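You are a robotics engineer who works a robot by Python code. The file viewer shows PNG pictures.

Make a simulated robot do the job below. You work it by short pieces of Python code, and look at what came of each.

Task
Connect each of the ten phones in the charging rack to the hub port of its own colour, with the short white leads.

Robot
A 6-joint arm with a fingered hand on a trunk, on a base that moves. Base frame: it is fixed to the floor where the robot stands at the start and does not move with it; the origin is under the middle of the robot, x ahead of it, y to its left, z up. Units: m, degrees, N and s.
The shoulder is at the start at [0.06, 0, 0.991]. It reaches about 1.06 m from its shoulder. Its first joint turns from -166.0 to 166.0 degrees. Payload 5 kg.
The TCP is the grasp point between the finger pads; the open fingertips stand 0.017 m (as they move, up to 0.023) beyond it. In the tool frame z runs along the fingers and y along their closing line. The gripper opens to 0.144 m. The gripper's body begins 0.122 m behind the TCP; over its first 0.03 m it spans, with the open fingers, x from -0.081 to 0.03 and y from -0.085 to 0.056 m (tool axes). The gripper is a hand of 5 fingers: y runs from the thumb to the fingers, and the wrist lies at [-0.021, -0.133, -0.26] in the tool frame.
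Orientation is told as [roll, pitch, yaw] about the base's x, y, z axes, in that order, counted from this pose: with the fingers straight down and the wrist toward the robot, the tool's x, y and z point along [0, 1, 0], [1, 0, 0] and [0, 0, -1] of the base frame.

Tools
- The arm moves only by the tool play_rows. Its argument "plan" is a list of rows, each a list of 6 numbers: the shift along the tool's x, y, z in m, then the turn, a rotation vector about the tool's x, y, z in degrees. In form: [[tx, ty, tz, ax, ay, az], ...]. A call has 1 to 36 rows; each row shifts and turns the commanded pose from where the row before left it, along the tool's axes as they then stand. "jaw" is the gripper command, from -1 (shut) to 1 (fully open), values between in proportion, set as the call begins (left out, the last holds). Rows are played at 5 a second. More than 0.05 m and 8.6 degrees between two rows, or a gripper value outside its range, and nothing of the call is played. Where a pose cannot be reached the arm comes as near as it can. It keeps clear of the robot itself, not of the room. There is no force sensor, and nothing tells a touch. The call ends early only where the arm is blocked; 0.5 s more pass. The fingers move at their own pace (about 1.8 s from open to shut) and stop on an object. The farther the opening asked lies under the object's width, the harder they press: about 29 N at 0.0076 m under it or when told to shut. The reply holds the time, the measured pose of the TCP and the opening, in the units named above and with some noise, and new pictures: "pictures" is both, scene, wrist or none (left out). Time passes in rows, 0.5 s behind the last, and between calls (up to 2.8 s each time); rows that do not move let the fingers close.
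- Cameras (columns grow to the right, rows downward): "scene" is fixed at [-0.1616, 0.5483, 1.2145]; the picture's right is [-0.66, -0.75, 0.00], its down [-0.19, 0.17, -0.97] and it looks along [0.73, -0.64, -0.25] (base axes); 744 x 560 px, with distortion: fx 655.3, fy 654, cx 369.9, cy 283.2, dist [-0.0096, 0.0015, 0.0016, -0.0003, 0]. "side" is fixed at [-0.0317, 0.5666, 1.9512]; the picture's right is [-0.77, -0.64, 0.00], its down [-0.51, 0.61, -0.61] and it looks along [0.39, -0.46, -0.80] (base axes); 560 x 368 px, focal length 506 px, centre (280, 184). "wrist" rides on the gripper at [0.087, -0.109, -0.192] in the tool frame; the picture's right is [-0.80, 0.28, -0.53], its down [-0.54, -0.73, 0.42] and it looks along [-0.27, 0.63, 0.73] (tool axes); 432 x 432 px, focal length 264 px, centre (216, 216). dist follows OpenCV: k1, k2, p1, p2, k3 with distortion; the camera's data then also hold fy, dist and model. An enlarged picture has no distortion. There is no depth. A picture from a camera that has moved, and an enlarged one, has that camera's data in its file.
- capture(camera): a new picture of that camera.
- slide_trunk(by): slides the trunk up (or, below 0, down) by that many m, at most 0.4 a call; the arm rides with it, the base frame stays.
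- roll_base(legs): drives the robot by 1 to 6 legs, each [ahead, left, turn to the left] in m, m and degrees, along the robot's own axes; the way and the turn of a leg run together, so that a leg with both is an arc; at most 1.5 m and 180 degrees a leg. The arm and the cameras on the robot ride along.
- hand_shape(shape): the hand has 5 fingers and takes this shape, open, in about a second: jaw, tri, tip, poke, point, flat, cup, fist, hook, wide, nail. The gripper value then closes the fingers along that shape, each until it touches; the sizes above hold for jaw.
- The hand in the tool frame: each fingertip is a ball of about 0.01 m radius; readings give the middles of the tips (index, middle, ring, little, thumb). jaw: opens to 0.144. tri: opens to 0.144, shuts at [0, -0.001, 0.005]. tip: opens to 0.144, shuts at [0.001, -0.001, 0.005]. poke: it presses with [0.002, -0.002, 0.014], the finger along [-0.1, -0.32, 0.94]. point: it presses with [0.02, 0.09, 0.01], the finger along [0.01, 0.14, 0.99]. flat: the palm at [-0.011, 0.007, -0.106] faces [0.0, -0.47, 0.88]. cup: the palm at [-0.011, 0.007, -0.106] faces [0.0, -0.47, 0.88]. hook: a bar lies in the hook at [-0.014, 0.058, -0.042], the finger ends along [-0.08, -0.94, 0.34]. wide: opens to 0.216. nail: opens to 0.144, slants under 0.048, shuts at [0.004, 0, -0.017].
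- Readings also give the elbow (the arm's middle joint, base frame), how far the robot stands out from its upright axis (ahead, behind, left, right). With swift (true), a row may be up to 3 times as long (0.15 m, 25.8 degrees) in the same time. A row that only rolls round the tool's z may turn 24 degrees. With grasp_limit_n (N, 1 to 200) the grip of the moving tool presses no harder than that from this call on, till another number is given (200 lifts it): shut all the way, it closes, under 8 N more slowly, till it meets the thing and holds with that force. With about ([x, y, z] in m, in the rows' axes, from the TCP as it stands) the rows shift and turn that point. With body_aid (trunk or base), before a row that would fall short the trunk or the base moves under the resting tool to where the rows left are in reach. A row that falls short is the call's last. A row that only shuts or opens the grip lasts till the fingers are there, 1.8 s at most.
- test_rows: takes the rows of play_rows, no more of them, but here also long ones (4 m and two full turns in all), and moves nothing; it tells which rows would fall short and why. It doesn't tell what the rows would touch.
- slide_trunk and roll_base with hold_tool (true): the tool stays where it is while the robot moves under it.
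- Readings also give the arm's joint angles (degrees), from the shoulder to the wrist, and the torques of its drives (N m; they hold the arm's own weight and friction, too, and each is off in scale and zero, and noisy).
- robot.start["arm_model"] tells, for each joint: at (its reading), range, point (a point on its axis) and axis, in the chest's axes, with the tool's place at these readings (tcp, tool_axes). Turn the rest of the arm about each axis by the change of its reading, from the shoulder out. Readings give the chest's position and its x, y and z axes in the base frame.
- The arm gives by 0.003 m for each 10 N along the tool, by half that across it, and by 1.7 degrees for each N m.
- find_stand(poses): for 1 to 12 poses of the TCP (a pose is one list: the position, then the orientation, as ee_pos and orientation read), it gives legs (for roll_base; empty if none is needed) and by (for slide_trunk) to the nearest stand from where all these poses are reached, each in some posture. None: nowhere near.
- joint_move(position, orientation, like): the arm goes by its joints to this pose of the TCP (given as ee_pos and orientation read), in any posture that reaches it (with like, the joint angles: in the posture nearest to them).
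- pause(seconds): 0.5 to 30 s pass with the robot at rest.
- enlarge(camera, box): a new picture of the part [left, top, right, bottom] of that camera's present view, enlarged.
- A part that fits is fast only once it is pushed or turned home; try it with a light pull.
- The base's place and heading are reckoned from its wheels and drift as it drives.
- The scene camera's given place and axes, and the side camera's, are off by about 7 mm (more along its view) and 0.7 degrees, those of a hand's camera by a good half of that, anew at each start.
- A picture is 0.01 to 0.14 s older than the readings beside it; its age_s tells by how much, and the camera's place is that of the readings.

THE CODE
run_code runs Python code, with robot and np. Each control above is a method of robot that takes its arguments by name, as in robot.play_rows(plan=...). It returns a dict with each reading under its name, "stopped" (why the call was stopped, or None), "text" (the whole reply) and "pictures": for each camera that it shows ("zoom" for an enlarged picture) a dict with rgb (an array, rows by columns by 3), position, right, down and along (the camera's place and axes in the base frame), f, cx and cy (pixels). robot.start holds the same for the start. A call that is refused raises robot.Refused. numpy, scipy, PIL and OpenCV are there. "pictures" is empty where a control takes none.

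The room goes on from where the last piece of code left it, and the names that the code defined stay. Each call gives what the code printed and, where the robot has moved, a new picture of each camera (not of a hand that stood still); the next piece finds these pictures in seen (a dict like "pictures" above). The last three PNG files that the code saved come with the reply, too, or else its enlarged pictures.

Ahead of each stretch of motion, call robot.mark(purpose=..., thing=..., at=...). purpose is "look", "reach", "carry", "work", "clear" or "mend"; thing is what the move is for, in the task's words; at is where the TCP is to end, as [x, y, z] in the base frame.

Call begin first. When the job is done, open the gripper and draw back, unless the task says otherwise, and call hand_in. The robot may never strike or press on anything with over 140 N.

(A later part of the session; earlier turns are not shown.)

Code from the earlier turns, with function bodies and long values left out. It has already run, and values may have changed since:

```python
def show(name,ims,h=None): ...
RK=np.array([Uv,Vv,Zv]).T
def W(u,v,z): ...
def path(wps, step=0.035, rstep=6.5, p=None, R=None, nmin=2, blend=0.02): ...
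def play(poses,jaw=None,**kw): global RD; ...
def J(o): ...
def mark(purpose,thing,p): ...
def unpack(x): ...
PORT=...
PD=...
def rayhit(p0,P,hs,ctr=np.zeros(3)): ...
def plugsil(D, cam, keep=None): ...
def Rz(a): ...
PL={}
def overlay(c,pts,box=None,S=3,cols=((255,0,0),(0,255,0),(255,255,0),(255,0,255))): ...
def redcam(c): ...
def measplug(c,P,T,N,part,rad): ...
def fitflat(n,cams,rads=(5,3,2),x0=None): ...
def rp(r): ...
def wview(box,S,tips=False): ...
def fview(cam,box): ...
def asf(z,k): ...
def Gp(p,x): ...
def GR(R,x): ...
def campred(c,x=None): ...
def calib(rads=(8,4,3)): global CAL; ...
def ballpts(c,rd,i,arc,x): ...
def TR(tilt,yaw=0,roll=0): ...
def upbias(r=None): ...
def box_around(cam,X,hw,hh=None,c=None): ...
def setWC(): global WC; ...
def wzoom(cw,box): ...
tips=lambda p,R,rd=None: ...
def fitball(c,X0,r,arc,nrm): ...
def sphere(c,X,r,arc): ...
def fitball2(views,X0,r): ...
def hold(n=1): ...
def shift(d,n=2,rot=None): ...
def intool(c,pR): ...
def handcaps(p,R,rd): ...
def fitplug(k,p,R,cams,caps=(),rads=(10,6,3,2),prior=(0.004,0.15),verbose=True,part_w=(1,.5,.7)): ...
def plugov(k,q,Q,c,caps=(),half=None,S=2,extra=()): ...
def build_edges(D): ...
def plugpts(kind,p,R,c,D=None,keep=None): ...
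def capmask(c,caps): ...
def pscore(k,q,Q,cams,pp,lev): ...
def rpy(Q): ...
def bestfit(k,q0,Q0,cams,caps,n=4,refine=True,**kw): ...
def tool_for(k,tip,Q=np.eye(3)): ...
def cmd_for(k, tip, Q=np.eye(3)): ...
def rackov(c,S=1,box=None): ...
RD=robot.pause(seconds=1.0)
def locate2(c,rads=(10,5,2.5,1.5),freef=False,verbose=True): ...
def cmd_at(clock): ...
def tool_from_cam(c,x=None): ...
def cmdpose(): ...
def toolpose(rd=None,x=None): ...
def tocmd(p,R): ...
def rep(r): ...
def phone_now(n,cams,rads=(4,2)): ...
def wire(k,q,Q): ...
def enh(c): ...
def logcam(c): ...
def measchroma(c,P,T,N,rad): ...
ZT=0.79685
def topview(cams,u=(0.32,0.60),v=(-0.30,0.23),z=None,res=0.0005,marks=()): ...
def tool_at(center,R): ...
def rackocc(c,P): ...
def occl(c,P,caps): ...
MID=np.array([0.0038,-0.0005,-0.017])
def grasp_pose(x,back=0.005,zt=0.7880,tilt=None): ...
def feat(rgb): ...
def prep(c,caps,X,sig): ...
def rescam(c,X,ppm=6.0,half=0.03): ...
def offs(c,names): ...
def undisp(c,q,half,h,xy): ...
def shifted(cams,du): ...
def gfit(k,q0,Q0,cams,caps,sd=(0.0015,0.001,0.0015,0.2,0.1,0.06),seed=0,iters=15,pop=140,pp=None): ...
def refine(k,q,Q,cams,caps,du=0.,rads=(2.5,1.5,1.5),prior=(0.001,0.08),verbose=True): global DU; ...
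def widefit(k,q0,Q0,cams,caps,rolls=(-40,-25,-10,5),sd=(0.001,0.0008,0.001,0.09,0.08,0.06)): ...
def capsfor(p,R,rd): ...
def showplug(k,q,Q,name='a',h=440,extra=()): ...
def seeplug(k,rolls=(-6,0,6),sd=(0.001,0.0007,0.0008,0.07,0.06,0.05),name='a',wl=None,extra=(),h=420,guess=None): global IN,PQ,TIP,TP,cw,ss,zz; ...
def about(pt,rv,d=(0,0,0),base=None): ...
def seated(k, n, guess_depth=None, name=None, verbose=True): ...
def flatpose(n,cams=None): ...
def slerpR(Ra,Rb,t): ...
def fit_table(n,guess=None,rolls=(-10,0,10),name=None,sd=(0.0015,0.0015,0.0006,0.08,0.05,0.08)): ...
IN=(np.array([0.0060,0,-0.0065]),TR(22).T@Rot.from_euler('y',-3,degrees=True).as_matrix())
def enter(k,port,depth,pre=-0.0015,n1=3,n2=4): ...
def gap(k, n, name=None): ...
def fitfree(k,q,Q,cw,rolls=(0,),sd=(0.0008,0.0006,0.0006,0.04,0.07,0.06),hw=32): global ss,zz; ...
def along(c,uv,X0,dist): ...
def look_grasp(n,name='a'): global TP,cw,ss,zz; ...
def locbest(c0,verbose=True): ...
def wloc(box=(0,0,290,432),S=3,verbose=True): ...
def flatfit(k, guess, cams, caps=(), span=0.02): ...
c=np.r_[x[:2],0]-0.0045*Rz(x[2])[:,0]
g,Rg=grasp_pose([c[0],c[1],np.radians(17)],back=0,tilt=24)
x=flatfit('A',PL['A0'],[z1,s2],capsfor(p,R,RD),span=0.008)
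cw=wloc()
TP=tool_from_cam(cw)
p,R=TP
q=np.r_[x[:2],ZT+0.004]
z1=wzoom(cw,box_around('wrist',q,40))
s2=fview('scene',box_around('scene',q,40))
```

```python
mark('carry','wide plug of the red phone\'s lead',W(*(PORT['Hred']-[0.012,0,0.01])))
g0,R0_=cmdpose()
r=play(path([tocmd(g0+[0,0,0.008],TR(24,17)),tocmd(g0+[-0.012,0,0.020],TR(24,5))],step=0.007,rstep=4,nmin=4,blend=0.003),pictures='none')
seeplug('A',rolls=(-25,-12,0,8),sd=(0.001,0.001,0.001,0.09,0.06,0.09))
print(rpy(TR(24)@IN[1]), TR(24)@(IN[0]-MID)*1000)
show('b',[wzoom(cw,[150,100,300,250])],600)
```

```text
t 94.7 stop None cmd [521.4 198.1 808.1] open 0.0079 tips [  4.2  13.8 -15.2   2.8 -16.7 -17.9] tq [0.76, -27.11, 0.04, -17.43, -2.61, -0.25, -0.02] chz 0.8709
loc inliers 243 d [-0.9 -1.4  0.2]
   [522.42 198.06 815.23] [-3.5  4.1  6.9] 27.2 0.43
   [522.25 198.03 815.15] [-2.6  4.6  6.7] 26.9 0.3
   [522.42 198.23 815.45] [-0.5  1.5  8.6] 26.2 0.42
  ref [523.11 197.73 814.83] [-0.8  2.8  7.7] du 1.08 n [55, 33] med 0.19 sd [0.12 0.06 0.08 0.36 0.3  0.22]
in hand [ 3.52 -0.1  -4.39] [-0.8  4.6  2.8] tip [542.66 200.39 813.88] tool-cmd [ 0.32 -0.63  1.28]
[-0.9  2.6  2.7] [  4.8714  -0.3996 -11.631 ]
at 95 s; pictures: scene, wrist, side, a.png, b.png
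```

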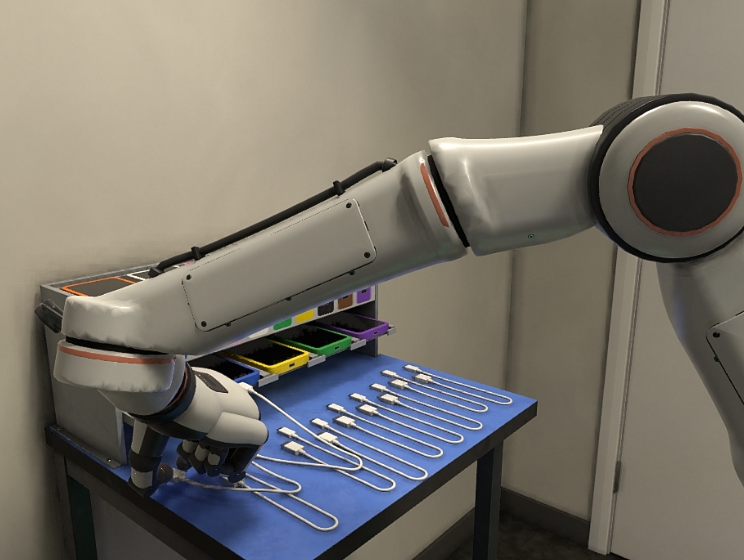

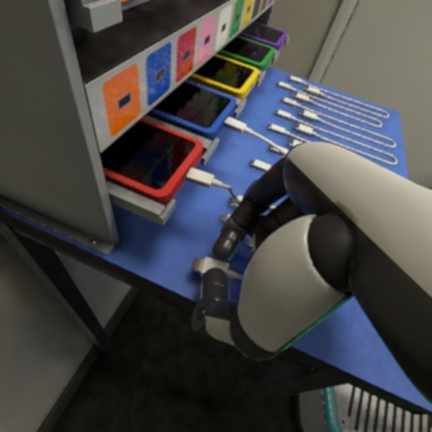

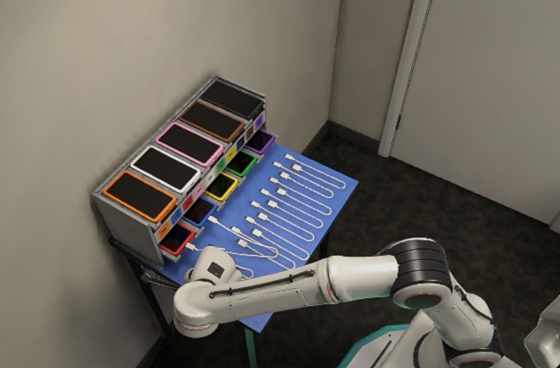

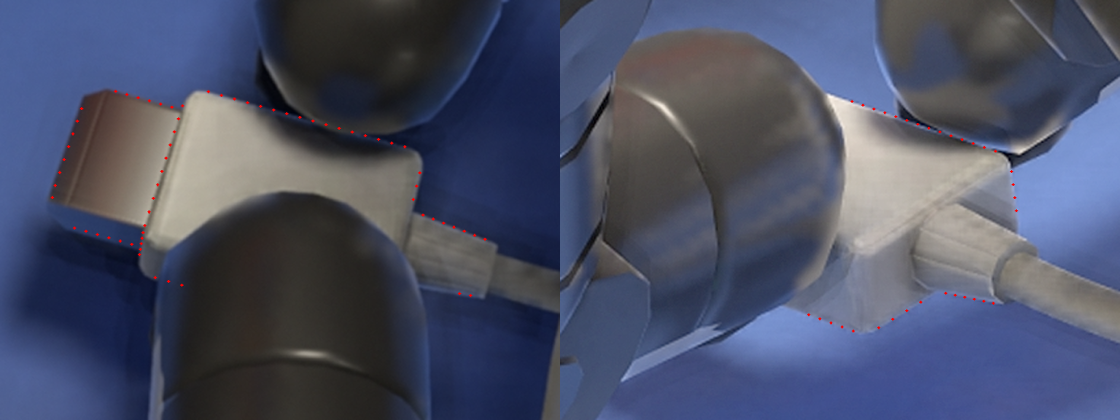

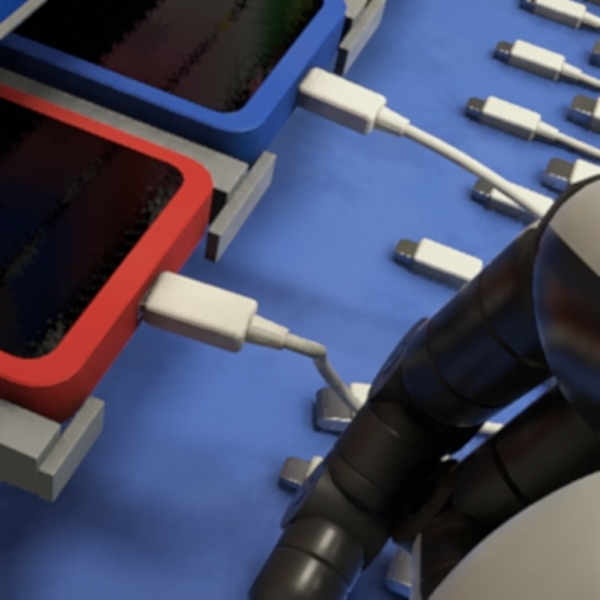

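```python
g0,R0_=cmdpose()
r=play(path([tocmd(g0+[-0.008,0,0.012],TR(22,-2))],step=0.007,rstep=4,nmin=4),jaw=-1,grasp_limit_n=25,pictures='none')
seeplug('A',rolls=(-20,-8,0,8),sd=(0.001,0.001,0.001,0.09,0.06,0.09))
print(rpy(TR(24)@IN[1]), TR(24)@(IN[0]-MID)*1000)
z5=wzoom(cw,box_around('wrist',PORT['Pred']-[0.025,0,0],36))
d1=fview('side',box_around('side',np.array([0.50,0.13,0.83]),60))
show('b',[z5,enh(d1)],600)
```

```text
t 96.3 stop None cmd [513.4 198.1 820.1] open 0.0074 tips [  4.5  12.8 -15.1   2.8 -16.7 -17.9] tq [0.66, -27.06, 0.35, -17.66, -2.54, -0.17, -0.01] chz 0.8709
loc inliers 227 d [-0.2 -0.7  0.8]
   [515.18 198.67 825.69] [-1.7  6.8  1. ] 27.2 0.58
   [515.04 198.69 825.75] [-2.2  7.   1. ] 26.9 0.47
   [515.35 198.58 825.6 ] [0.4 5.1 1.8] 26.7 0.73
  ref [515.7  198.38 825.34] [0.6 5.3 1.7] du 1.12 n [63, 36] med 0.21 sd [0.12 0.06 0.08 0.36 0.32 0.2 ]
in hand [ 3.16 -0.29 -4.03] [0.5 5.3 3.9] tip [535.35 198.96 823.52] tool-cmd [0.91 0.01 0.31]
[0.4 3.3 3.9] [  4.6896  -0.2071 -12.1127]
at 96 s; pictures: scene, wrist, side, a.png, b.png
```

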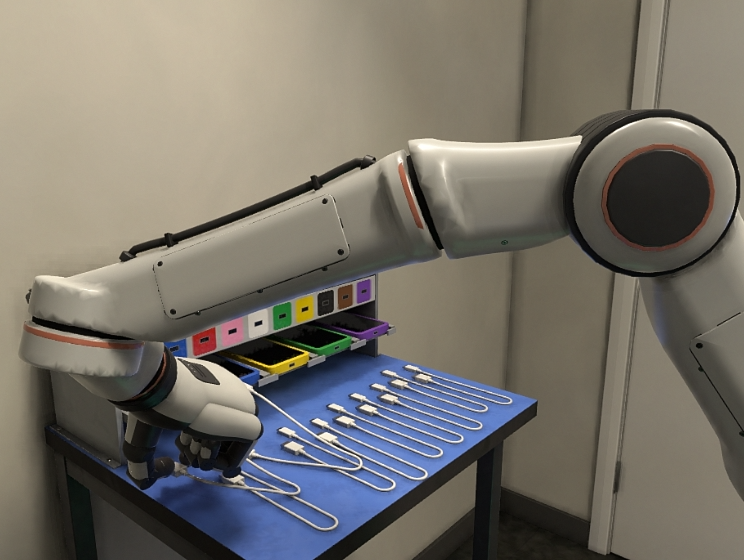

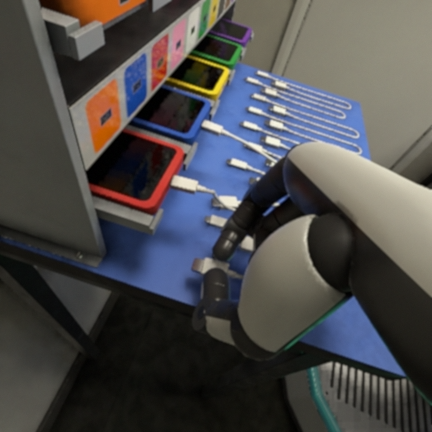

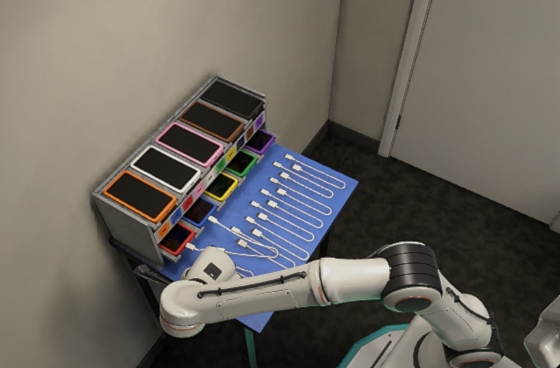

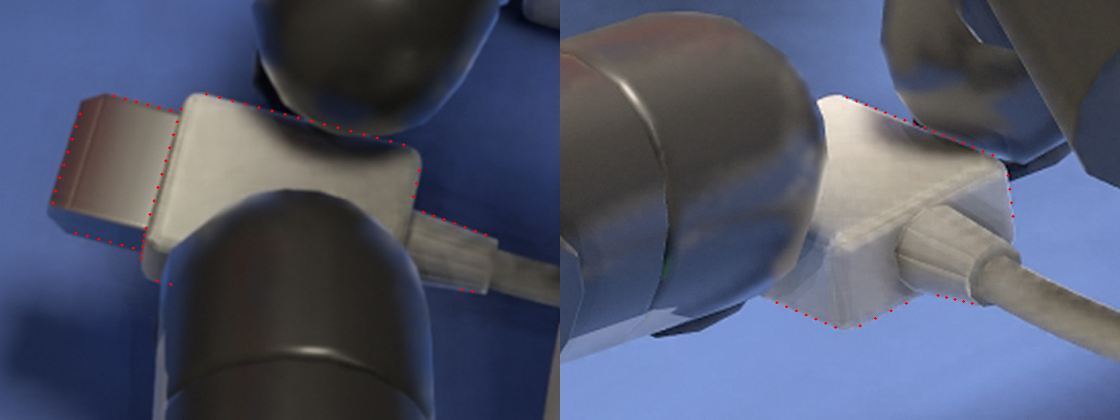

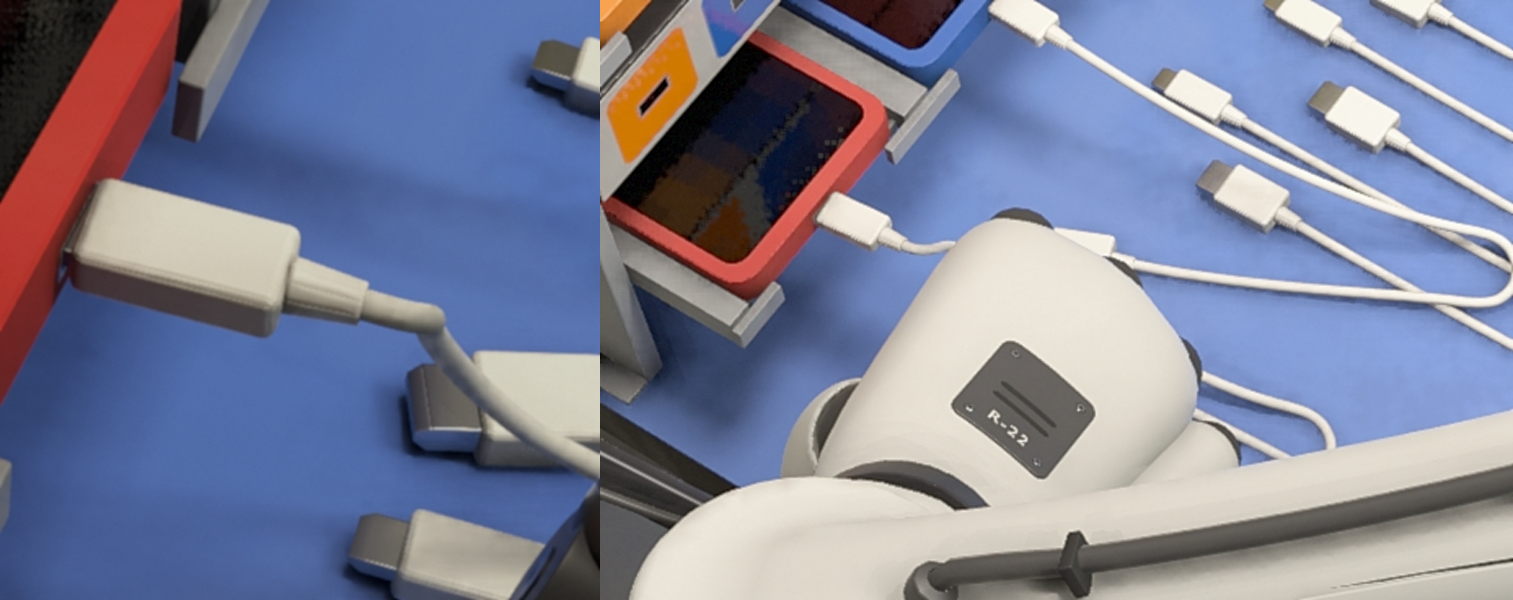

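```python
port=PORT['Hred']
tg=cmd_for('A',port+[-0.014,0,0])
g0,R0_=cmdpose()
w1=tocmd(g0+[0.0,0.0,0.075],TR(25,-4)); w2=(tg[0]+RK@np.array([-0.035,0.03,0.0]),tg[1])
P=path([w1,w2,tg],step=0.025,blend=0.025); print(len(P))
r=play(P,pictures='none')
seeplug('A',rolls=(-6,0,6))
print(rpy(TR(24)@IN[1]), TR(24)@(IN[0]-MID)*1000, (TIP-port)*1000)
s1=fview('scene',box_around('scene',np.array([0.52,0.11,0.88]),130))
show('b',[cw['rgb'],enh(s1)],800)
```

```text
10
t 98.9 stop None cmd [581.1  78.9 920. ] open 0.0065 tips [  4.5  12.8 -15.1   2.3 -17.1 -17.5] tq [0.27, -26.5, 0.1, -18.25, -2.91, -0.89, 0.06] chz 0.8709
loc inliers 213 d [ 0.2 -1.  -0.2]
   [581.33  79.61 925.54] [ 0.2 -1.9  2.9] 21.5 -0.08
   [581.78  79.48 925.39] [-1.1 -1.8  3. ] 21.1 0.36
   [581.27  79.5  925.27] [-0.6 -0.4  2.2] 19.7 0.16
  ref [581.39  79.31 925.17] [-2.3  0.3  0.9] du 0.24 n [52, 35] med 0.18 sd [0.08 0.04 0.04 0.25 0.25 0.19]
in hand [ 2.3  -0.88 -4.64] [-1.8  5.2  4.7] tip [601.13  79.62 925.06] tool-cmd [ 0.28 -0.49 -0.05]
[-1.9  3.2  4.7] [  3.6555   0.3838 -11.9055] [-14.768    0.3068   0.0568]
at 99 s; pictures: scene, wrist, side, a.png, b.png
```

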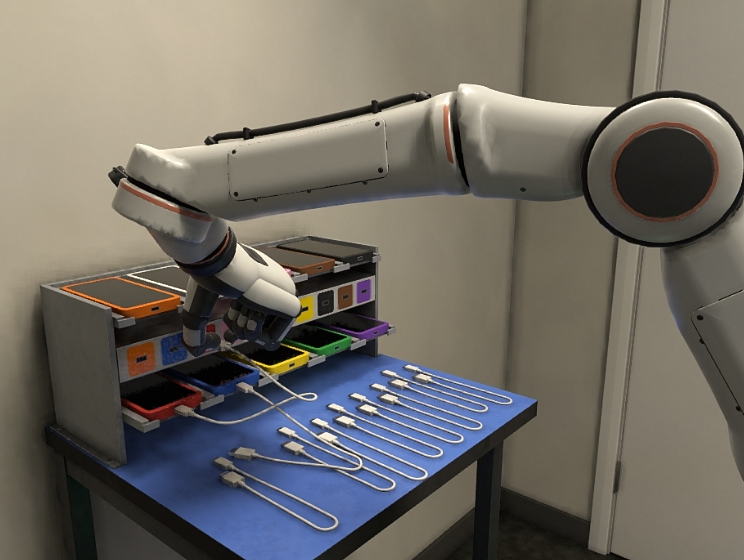

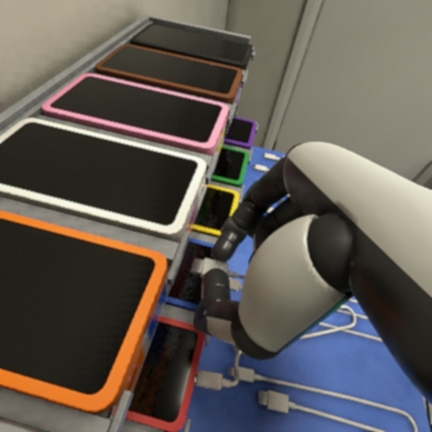

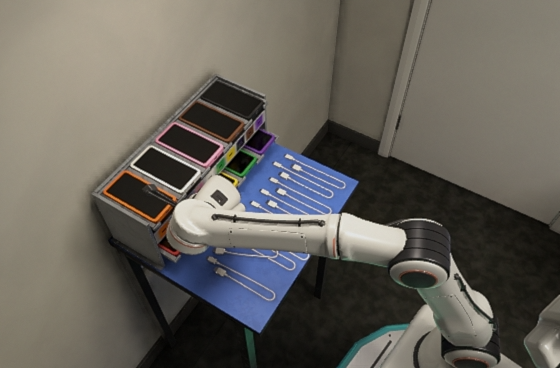

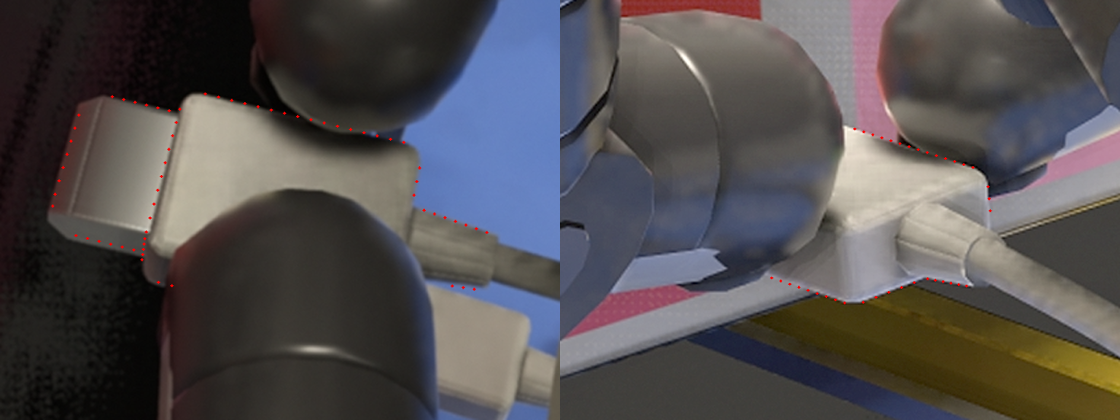

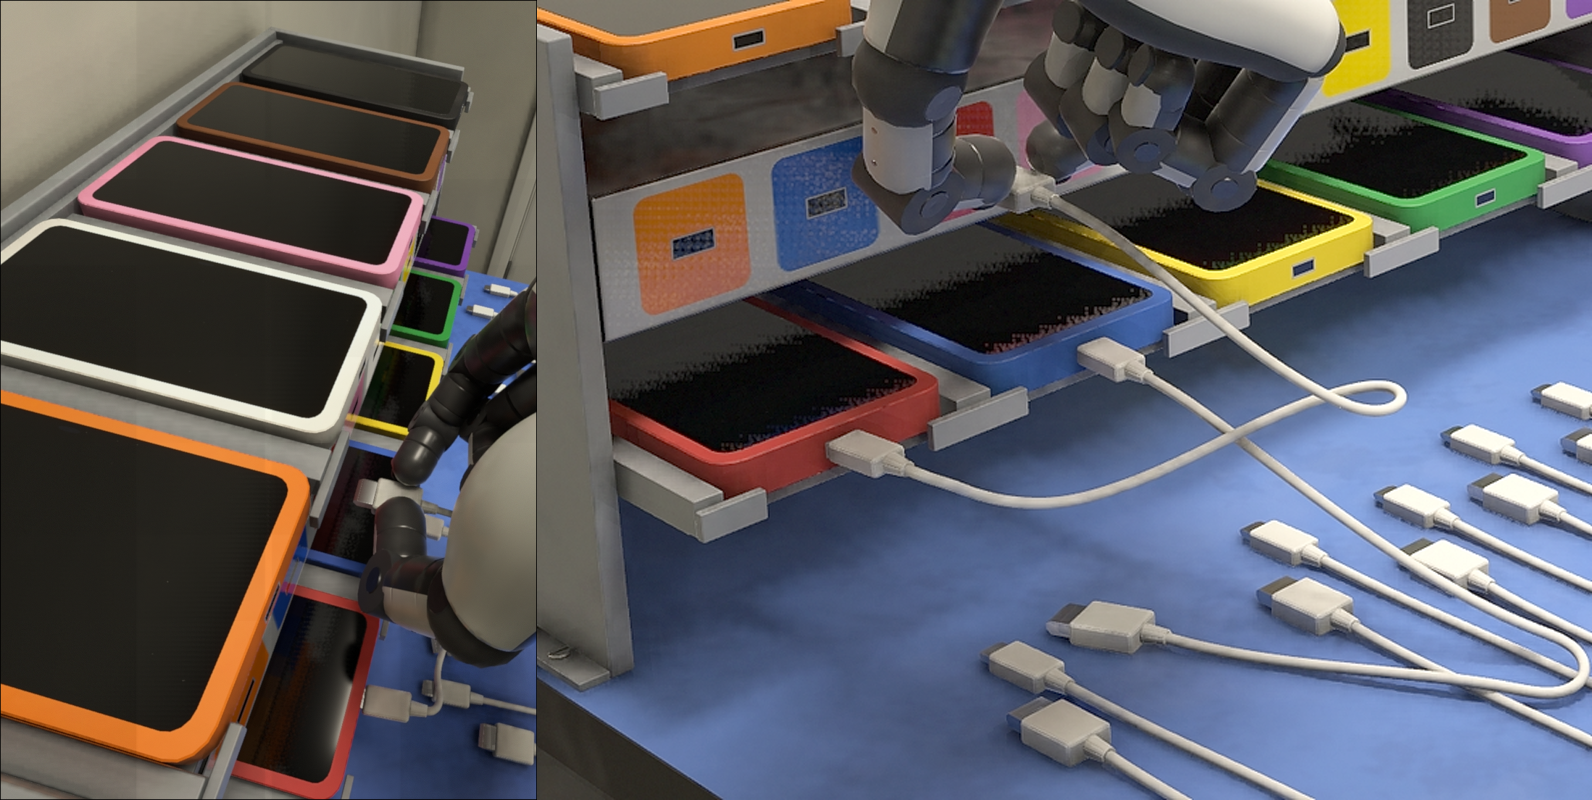

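```python
mark('work','wide plug into the red hub port',cmd_for('A',port+[0.0087,0,0])[0])
IN0=IN
r=play(enter('A',port,0.003,pre=-0.002,n1=3,n2=3),pictures='none')
cw=wloc(); TP=tool_from_cam(cw); p,R=TP
q,Q=p+R@IN[0],R@IN[1]; TIP=q+Q[:,0]*(PD['A']['l']+PD['A']['ml'])
print('tool-cmd',(p-cmdpose()[0])*1000,'tip-port (rigid)',(TIP-port)*1000,rpy(Q))
zz=wzoom(cw,box_around('wrist',q,32)); ss=fview('scene',box_around('scene',q,34)); dd=fview('side',box_around('side',q,30))
show('a',[overlay(zz,[plugpts('A',q,Q,zz)[0][::2]],[0,0,432,432],1),overlay(enh(ss),[plugpts('A',q,Q,ss)[0][::2]],[0,0,744,564],1),enh(dd)],480)
```

```text
t 100.5 stop None cmd [598.9  79.2 919.8] open 0.0068 tips [  4.5  12.8 -15.1   2.3 -17.1 -17.5] tq [0.82, -28.62, -0.29, -19.67, -3.01, -1.86, 0.07] chz 0.8709
loc inliers 145 d [-1.1  0.3 -0.3]
tool-cmd [-1.0741 -0.1985  0.7809] tip-port (rigid) [1.6853 0.4592 0.8792] [-0.2 -0.3  0.3]
at 100 s; pictures: scene, wrist, side, a.png
```

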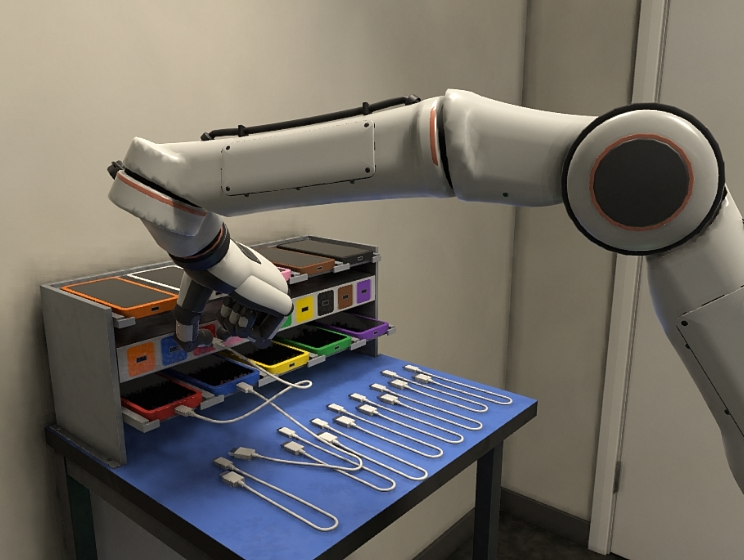

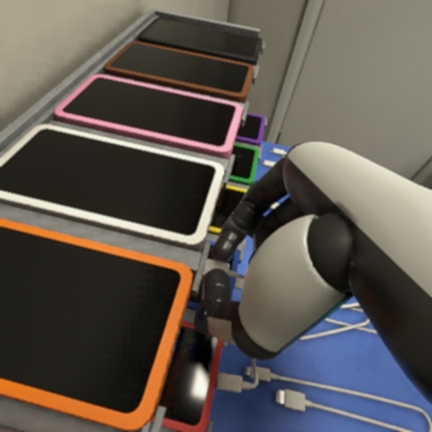

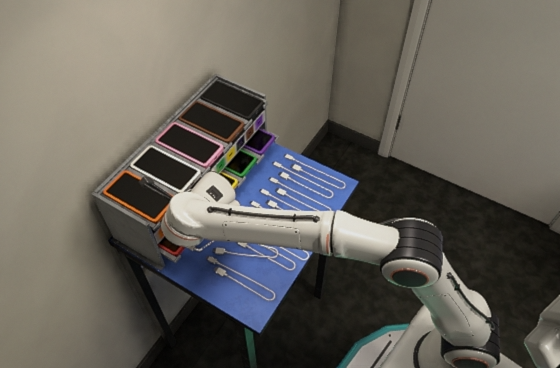

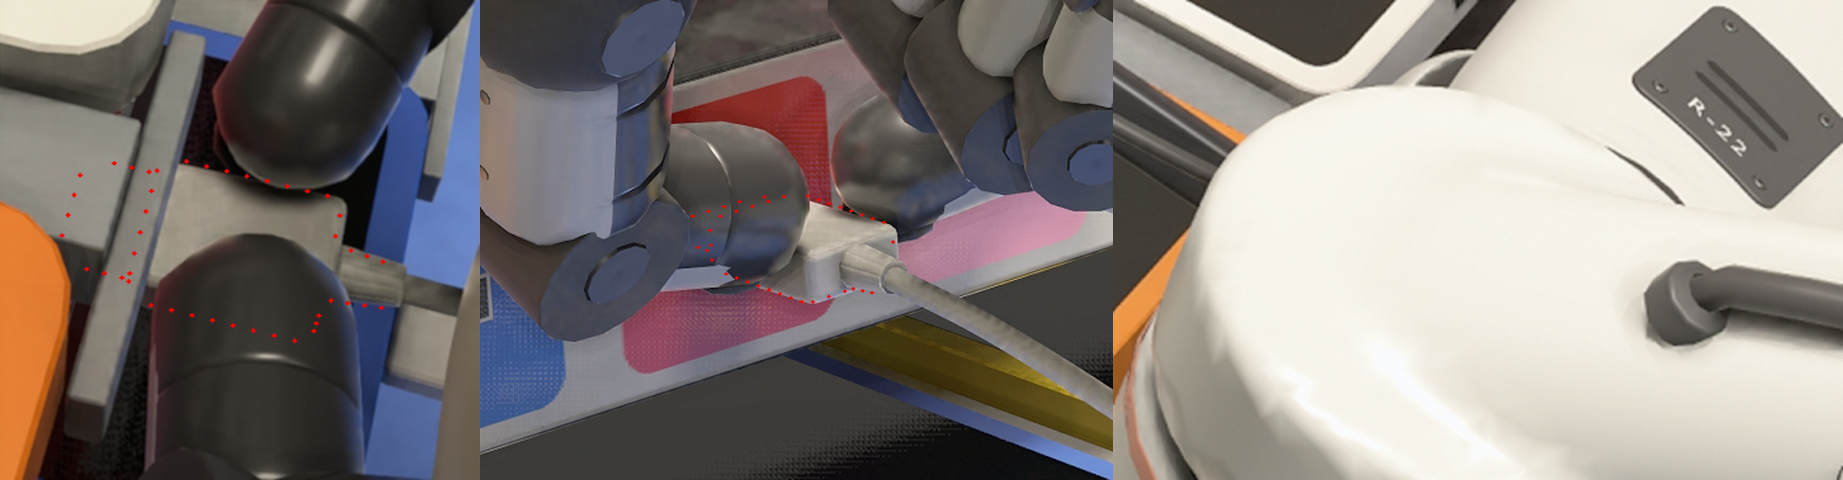

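```python
seeplug('A',rolls=(-3,0,3),sd=(0.0006,0.0005,0.0005,0.04,0.04,0.04),wl=cw)
print((TIP-port)*1000)
```

```text
   [597.09  79.52 925.36] [-0.   2.5  0.3] 25.8 0.38
   [597.11  79.48 925.29] [0.1 2.4 0.4] 25.6 0.4
   [596.94  79.59 925.41] [0.3 2.7 0.5] 25.1 0.26
  ref [596.98  79.53 925.43] [0.2 1.6 1. ] du 0.2 n [28, 40] med 0.13 sd [0.08 0.04 0.04 0.18 0.21 0.2 ]
in hand [ 1.38 -0.66 -4.71] [-1.3  7.   5.4] tip [616.72  79.88 924.89] tool-cmd [-1.07 -0.2   0.78]
[ 0.8183  0.5685 -0.1144]
at 100 s; pictures: a.png
```

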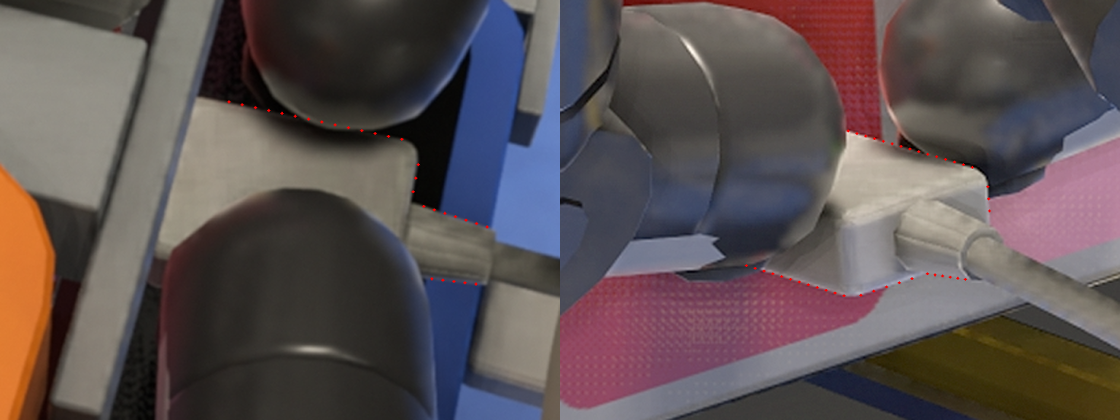

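```python
r=play(path([about(TIP,[0,-1.5,-1.0],d=(0.003,-0.0002,-0.0003))],nmin=3),pictures='none')
seeplug('A',rolls=(-3,0,3),sd=(0.001,0.0005,0.0005,0.04,0.04,0.04))
print((TIP-port)*1000, (PQ[0]-TP[0]-TP[1]@MID)*1000)
```

```text
t 102.2 stop None cmd [602.1  79.3 919. ] open 0.0001 tips [  5.9   5.2 -17.   -0.4  -7.6 -20.1] tq [1.44, -28.6, -0.12, -18.64, -2.66, -0.96, -0.04] chz 0.8709
loc inliers 134 d [-0.2 -0.  -0.4]
   [602.28  79.32 926.88] [ 6.7  6.4 -1.8] -4.9 -0.09
   [601.78  78.8  926.19] [ 1.5 14.2 -3.2] -5.5 0.14
   [601.37  78.78 926.42] [-0.2 14.1 -1.4] -5.7 -0.5
  ref [602.97  78.57 926.39] [ 8.8  5.9 -3.7] du 0.0 n [3, 8] med 0.33 sd [1.29 0.43 0.71 1.14 4.13 3.08]
in hand [ 4.16 -0.47 -4.59] [ 7.  12.6  1.5] tip [622.57  77.3  924.37] tool-cmd [-0.56 -0.86  1.35]
[ 6.673  -2.0129 -0.6294] [  6.2706  -0.238  -10.7085]
at 104 s; pictures: scene, wrist, side, a.png
```

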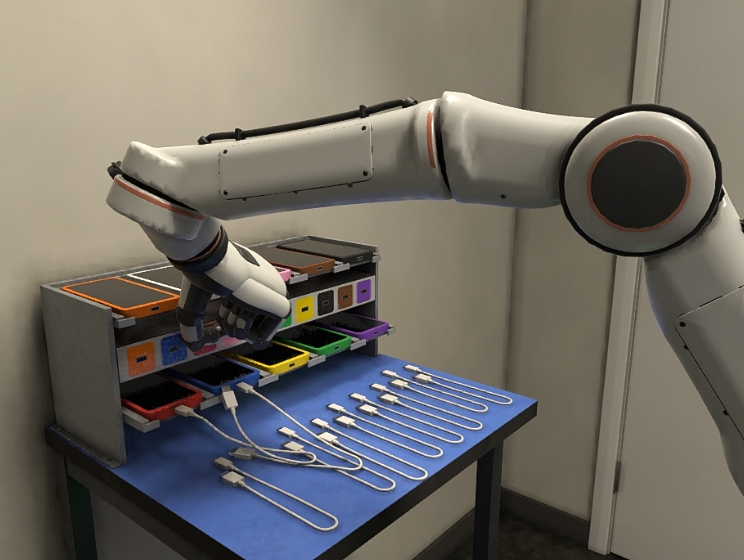

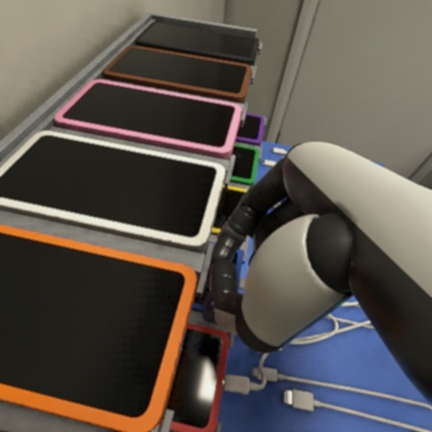

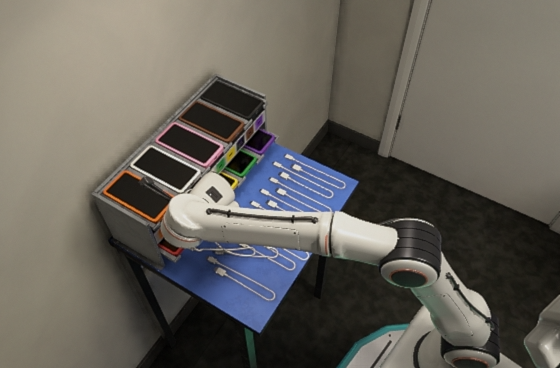

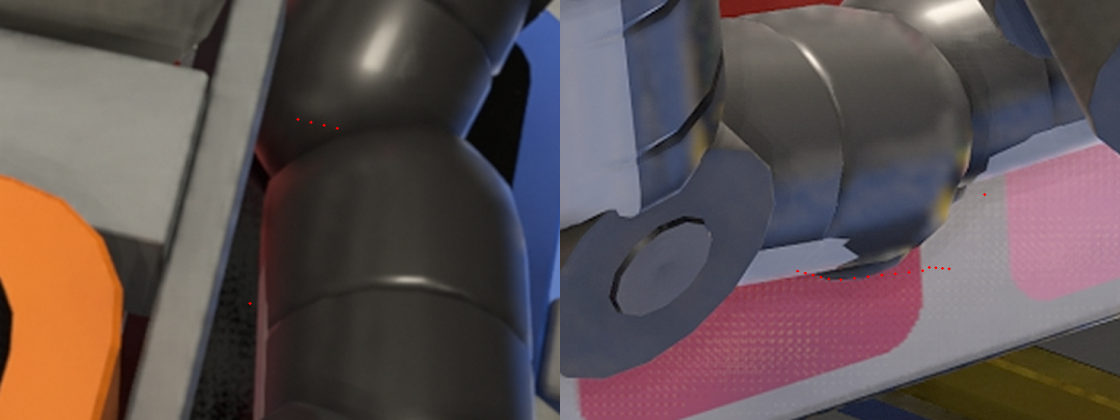

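```python
s1=fview('scene',box_around('scene',np.array([0.50,0.08,0.84]),110))
d1=fview('side',box_around('side',np.array([0.48,0.08,0.82]),60))
w2=wview((200,280,432,432),4)
show('a',[enh(s1)],900); show('b',[enh(d1)],700); show('c',[w2['rgb']],700)
```

```text
at 105 s; pictures: a.png, b.png, c.png
```

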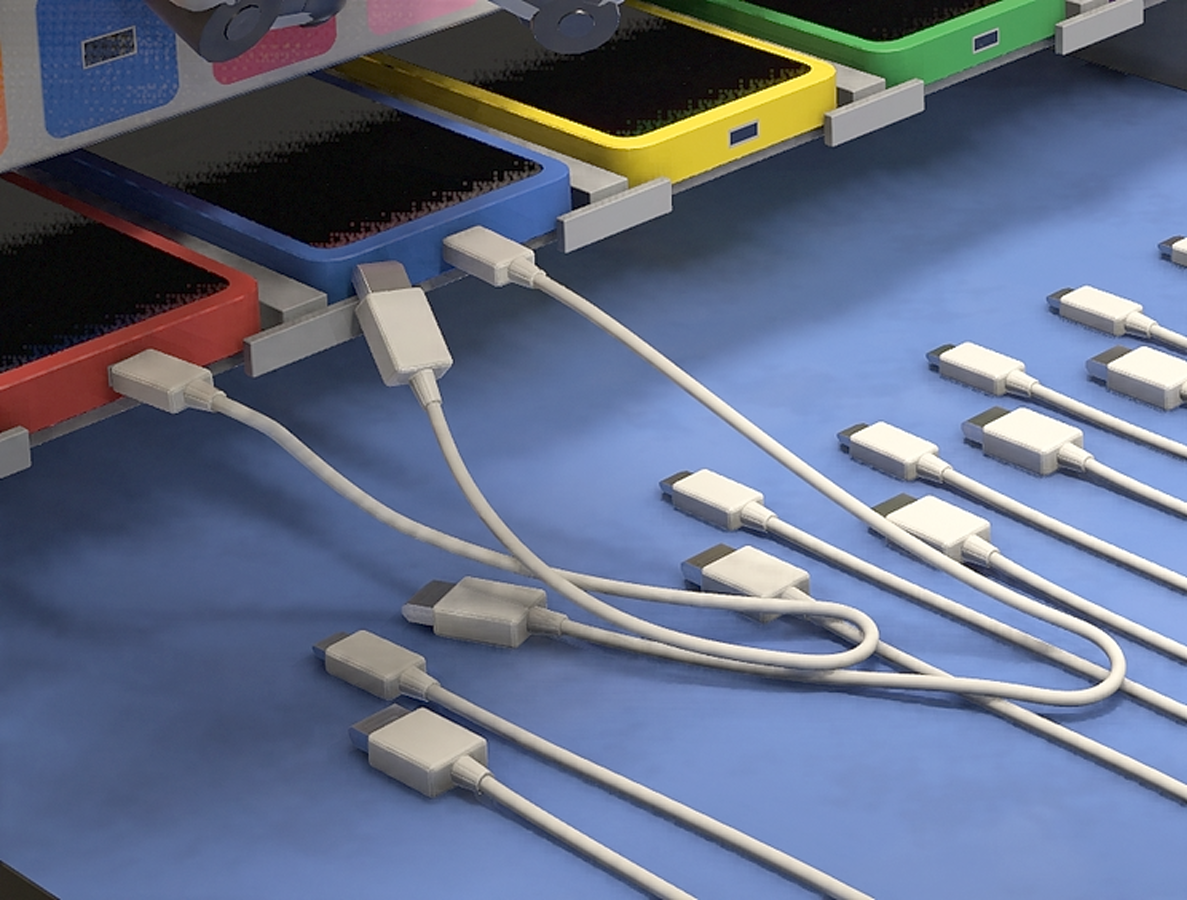

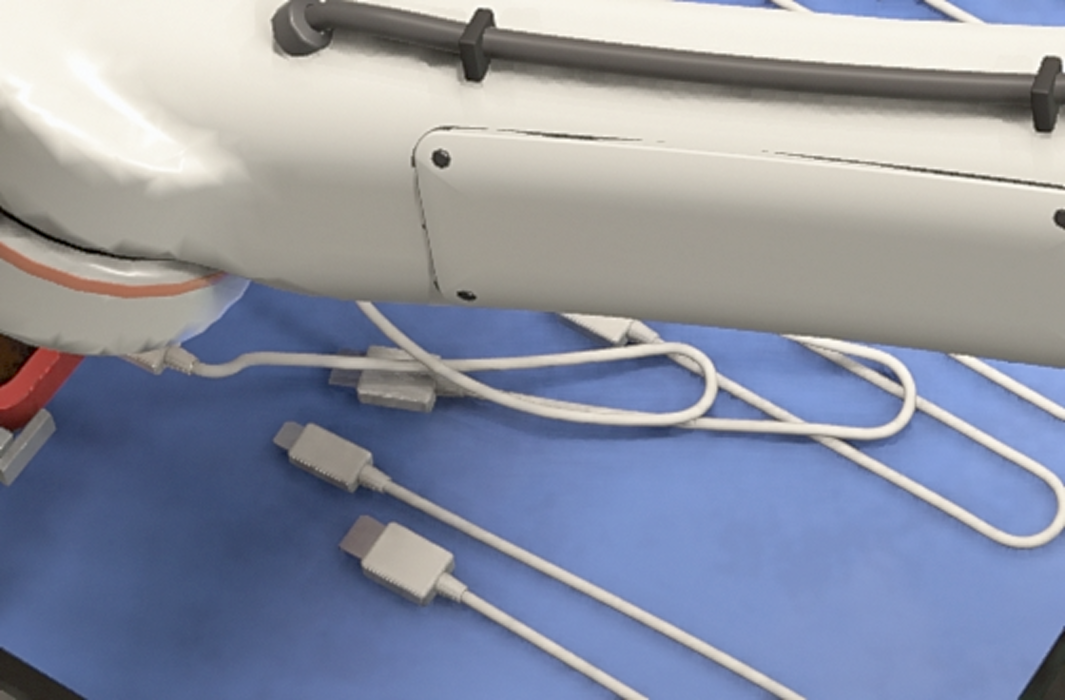

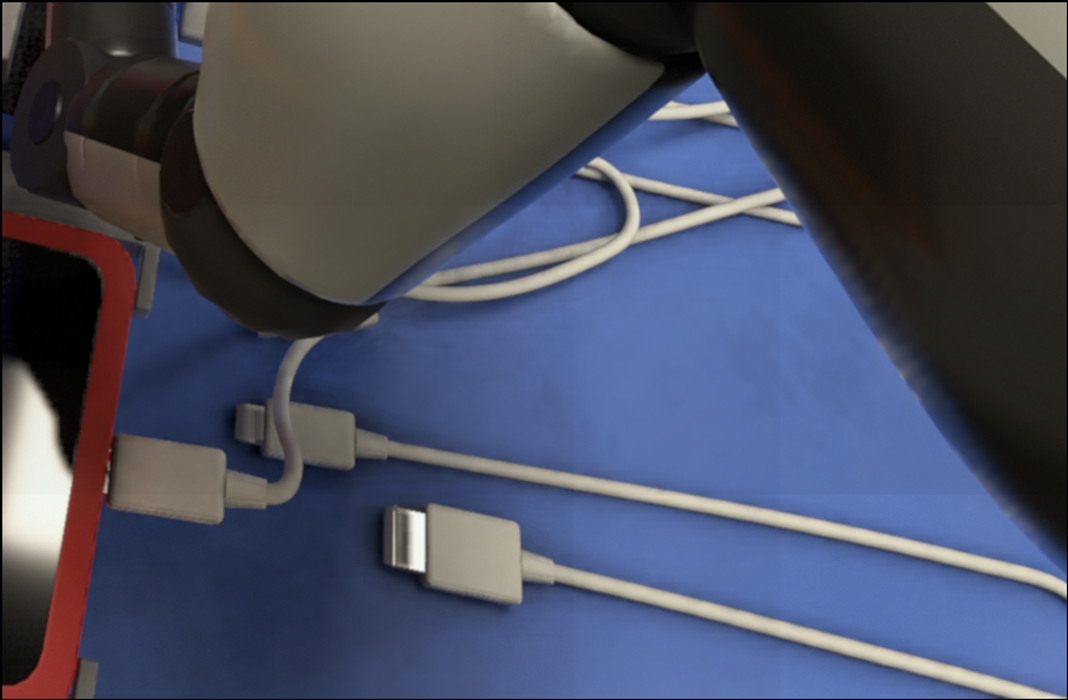

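```python
print(PD)
s1=fview('scene',box_around('scene',np.array([0.555,0.09,0.852]),34))
show('a',[enh(s1)],900)
```

```text
{'A': {'l': 0.01103, 'w': 0.00804, 'h': 0.00405, 'r': 0.0016, 'ml': np.float64(0.008717535222195812), 'mw': np.float64(0.005994984588286349), 'mh': np.float64(0.002222109524197592), 'c1': np.float64(0.003209210366137656), 'c2': np.float64(0.0024265091478868693), 'cl': 0.008, 'ch': np.float64(0.0010443817979612453)}, 'C': {'l': 0.011, 'w': 0.006, 'h': 0.00335, 'r': 0.00145, 'ml': 0.0064, 'mw': np.float64(0.004132224564186209), 'mh': np.float64(0.0012870881441785014), 'c1': np.float64(0.0031877126213753658), 'c2': np.float64(0.00241123191178813), 'cl': 0.008, 'ch': np.float64(0.000503219928522519)}}
at 105 s; pictures: a.png
```

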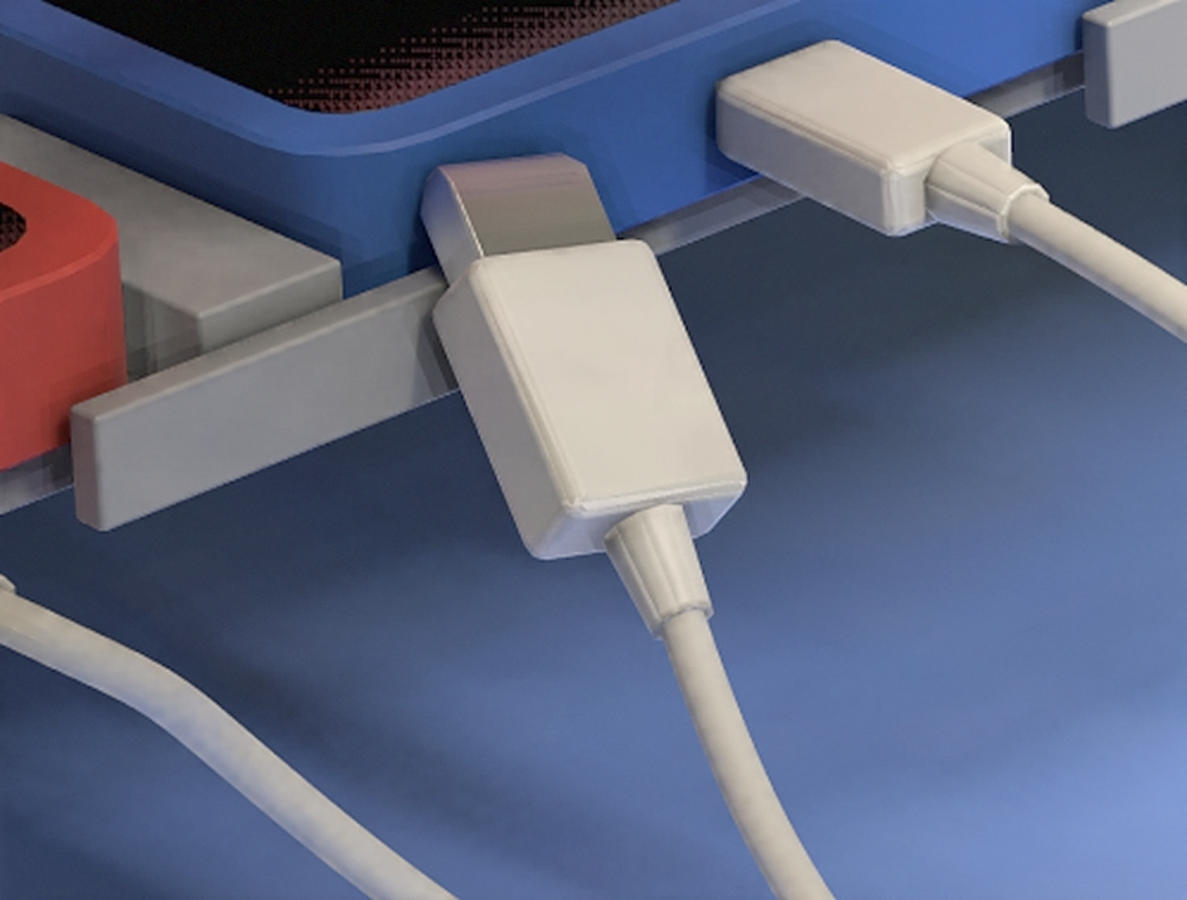

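```python
mark('mend','wide plug of the red phone\'s lead',W(0.525,0.10,0.895))
r=play(path([tocmd(np.array([0.57,0.082,0.918]),TR(28,-4)),tocmd(np.array([0.525,0.10,0.900]),TR(32,-5,-10))],step=0.025,nmin=4),jaw=J(0.016),grasp_limit_n=10,pictures='none')
cw=wloc(); TP=tool_from_cam(cw)
s1=fview('scene',box_around('scene',np.array([0.50,0.08,0.84]),110))
d1=fview('side',box_around('side',np.array([0.48,0.08,0.82]),60))
w2=wview((130,150,380,400),4)
show('a',[enh(s1)],900); show('b',[enh(d1)],700); show('c',[w2['rgb']],900)
```

```text
t 106.4 stop None cmd [525. 100. 900.] open 0.0163 tips [  3.8  18.9 -15.6   2.6 -19.6 -16.6] tq [1.16, -25.13, 0.3, -16.98, -3.16, -0.51, 0.04] chz 0.8709
loc inliers 380 d [ 1.1 -0.6  1. ]
at 106 s; pictures: scene, wrist, side, a.png, b.png, c.png
```

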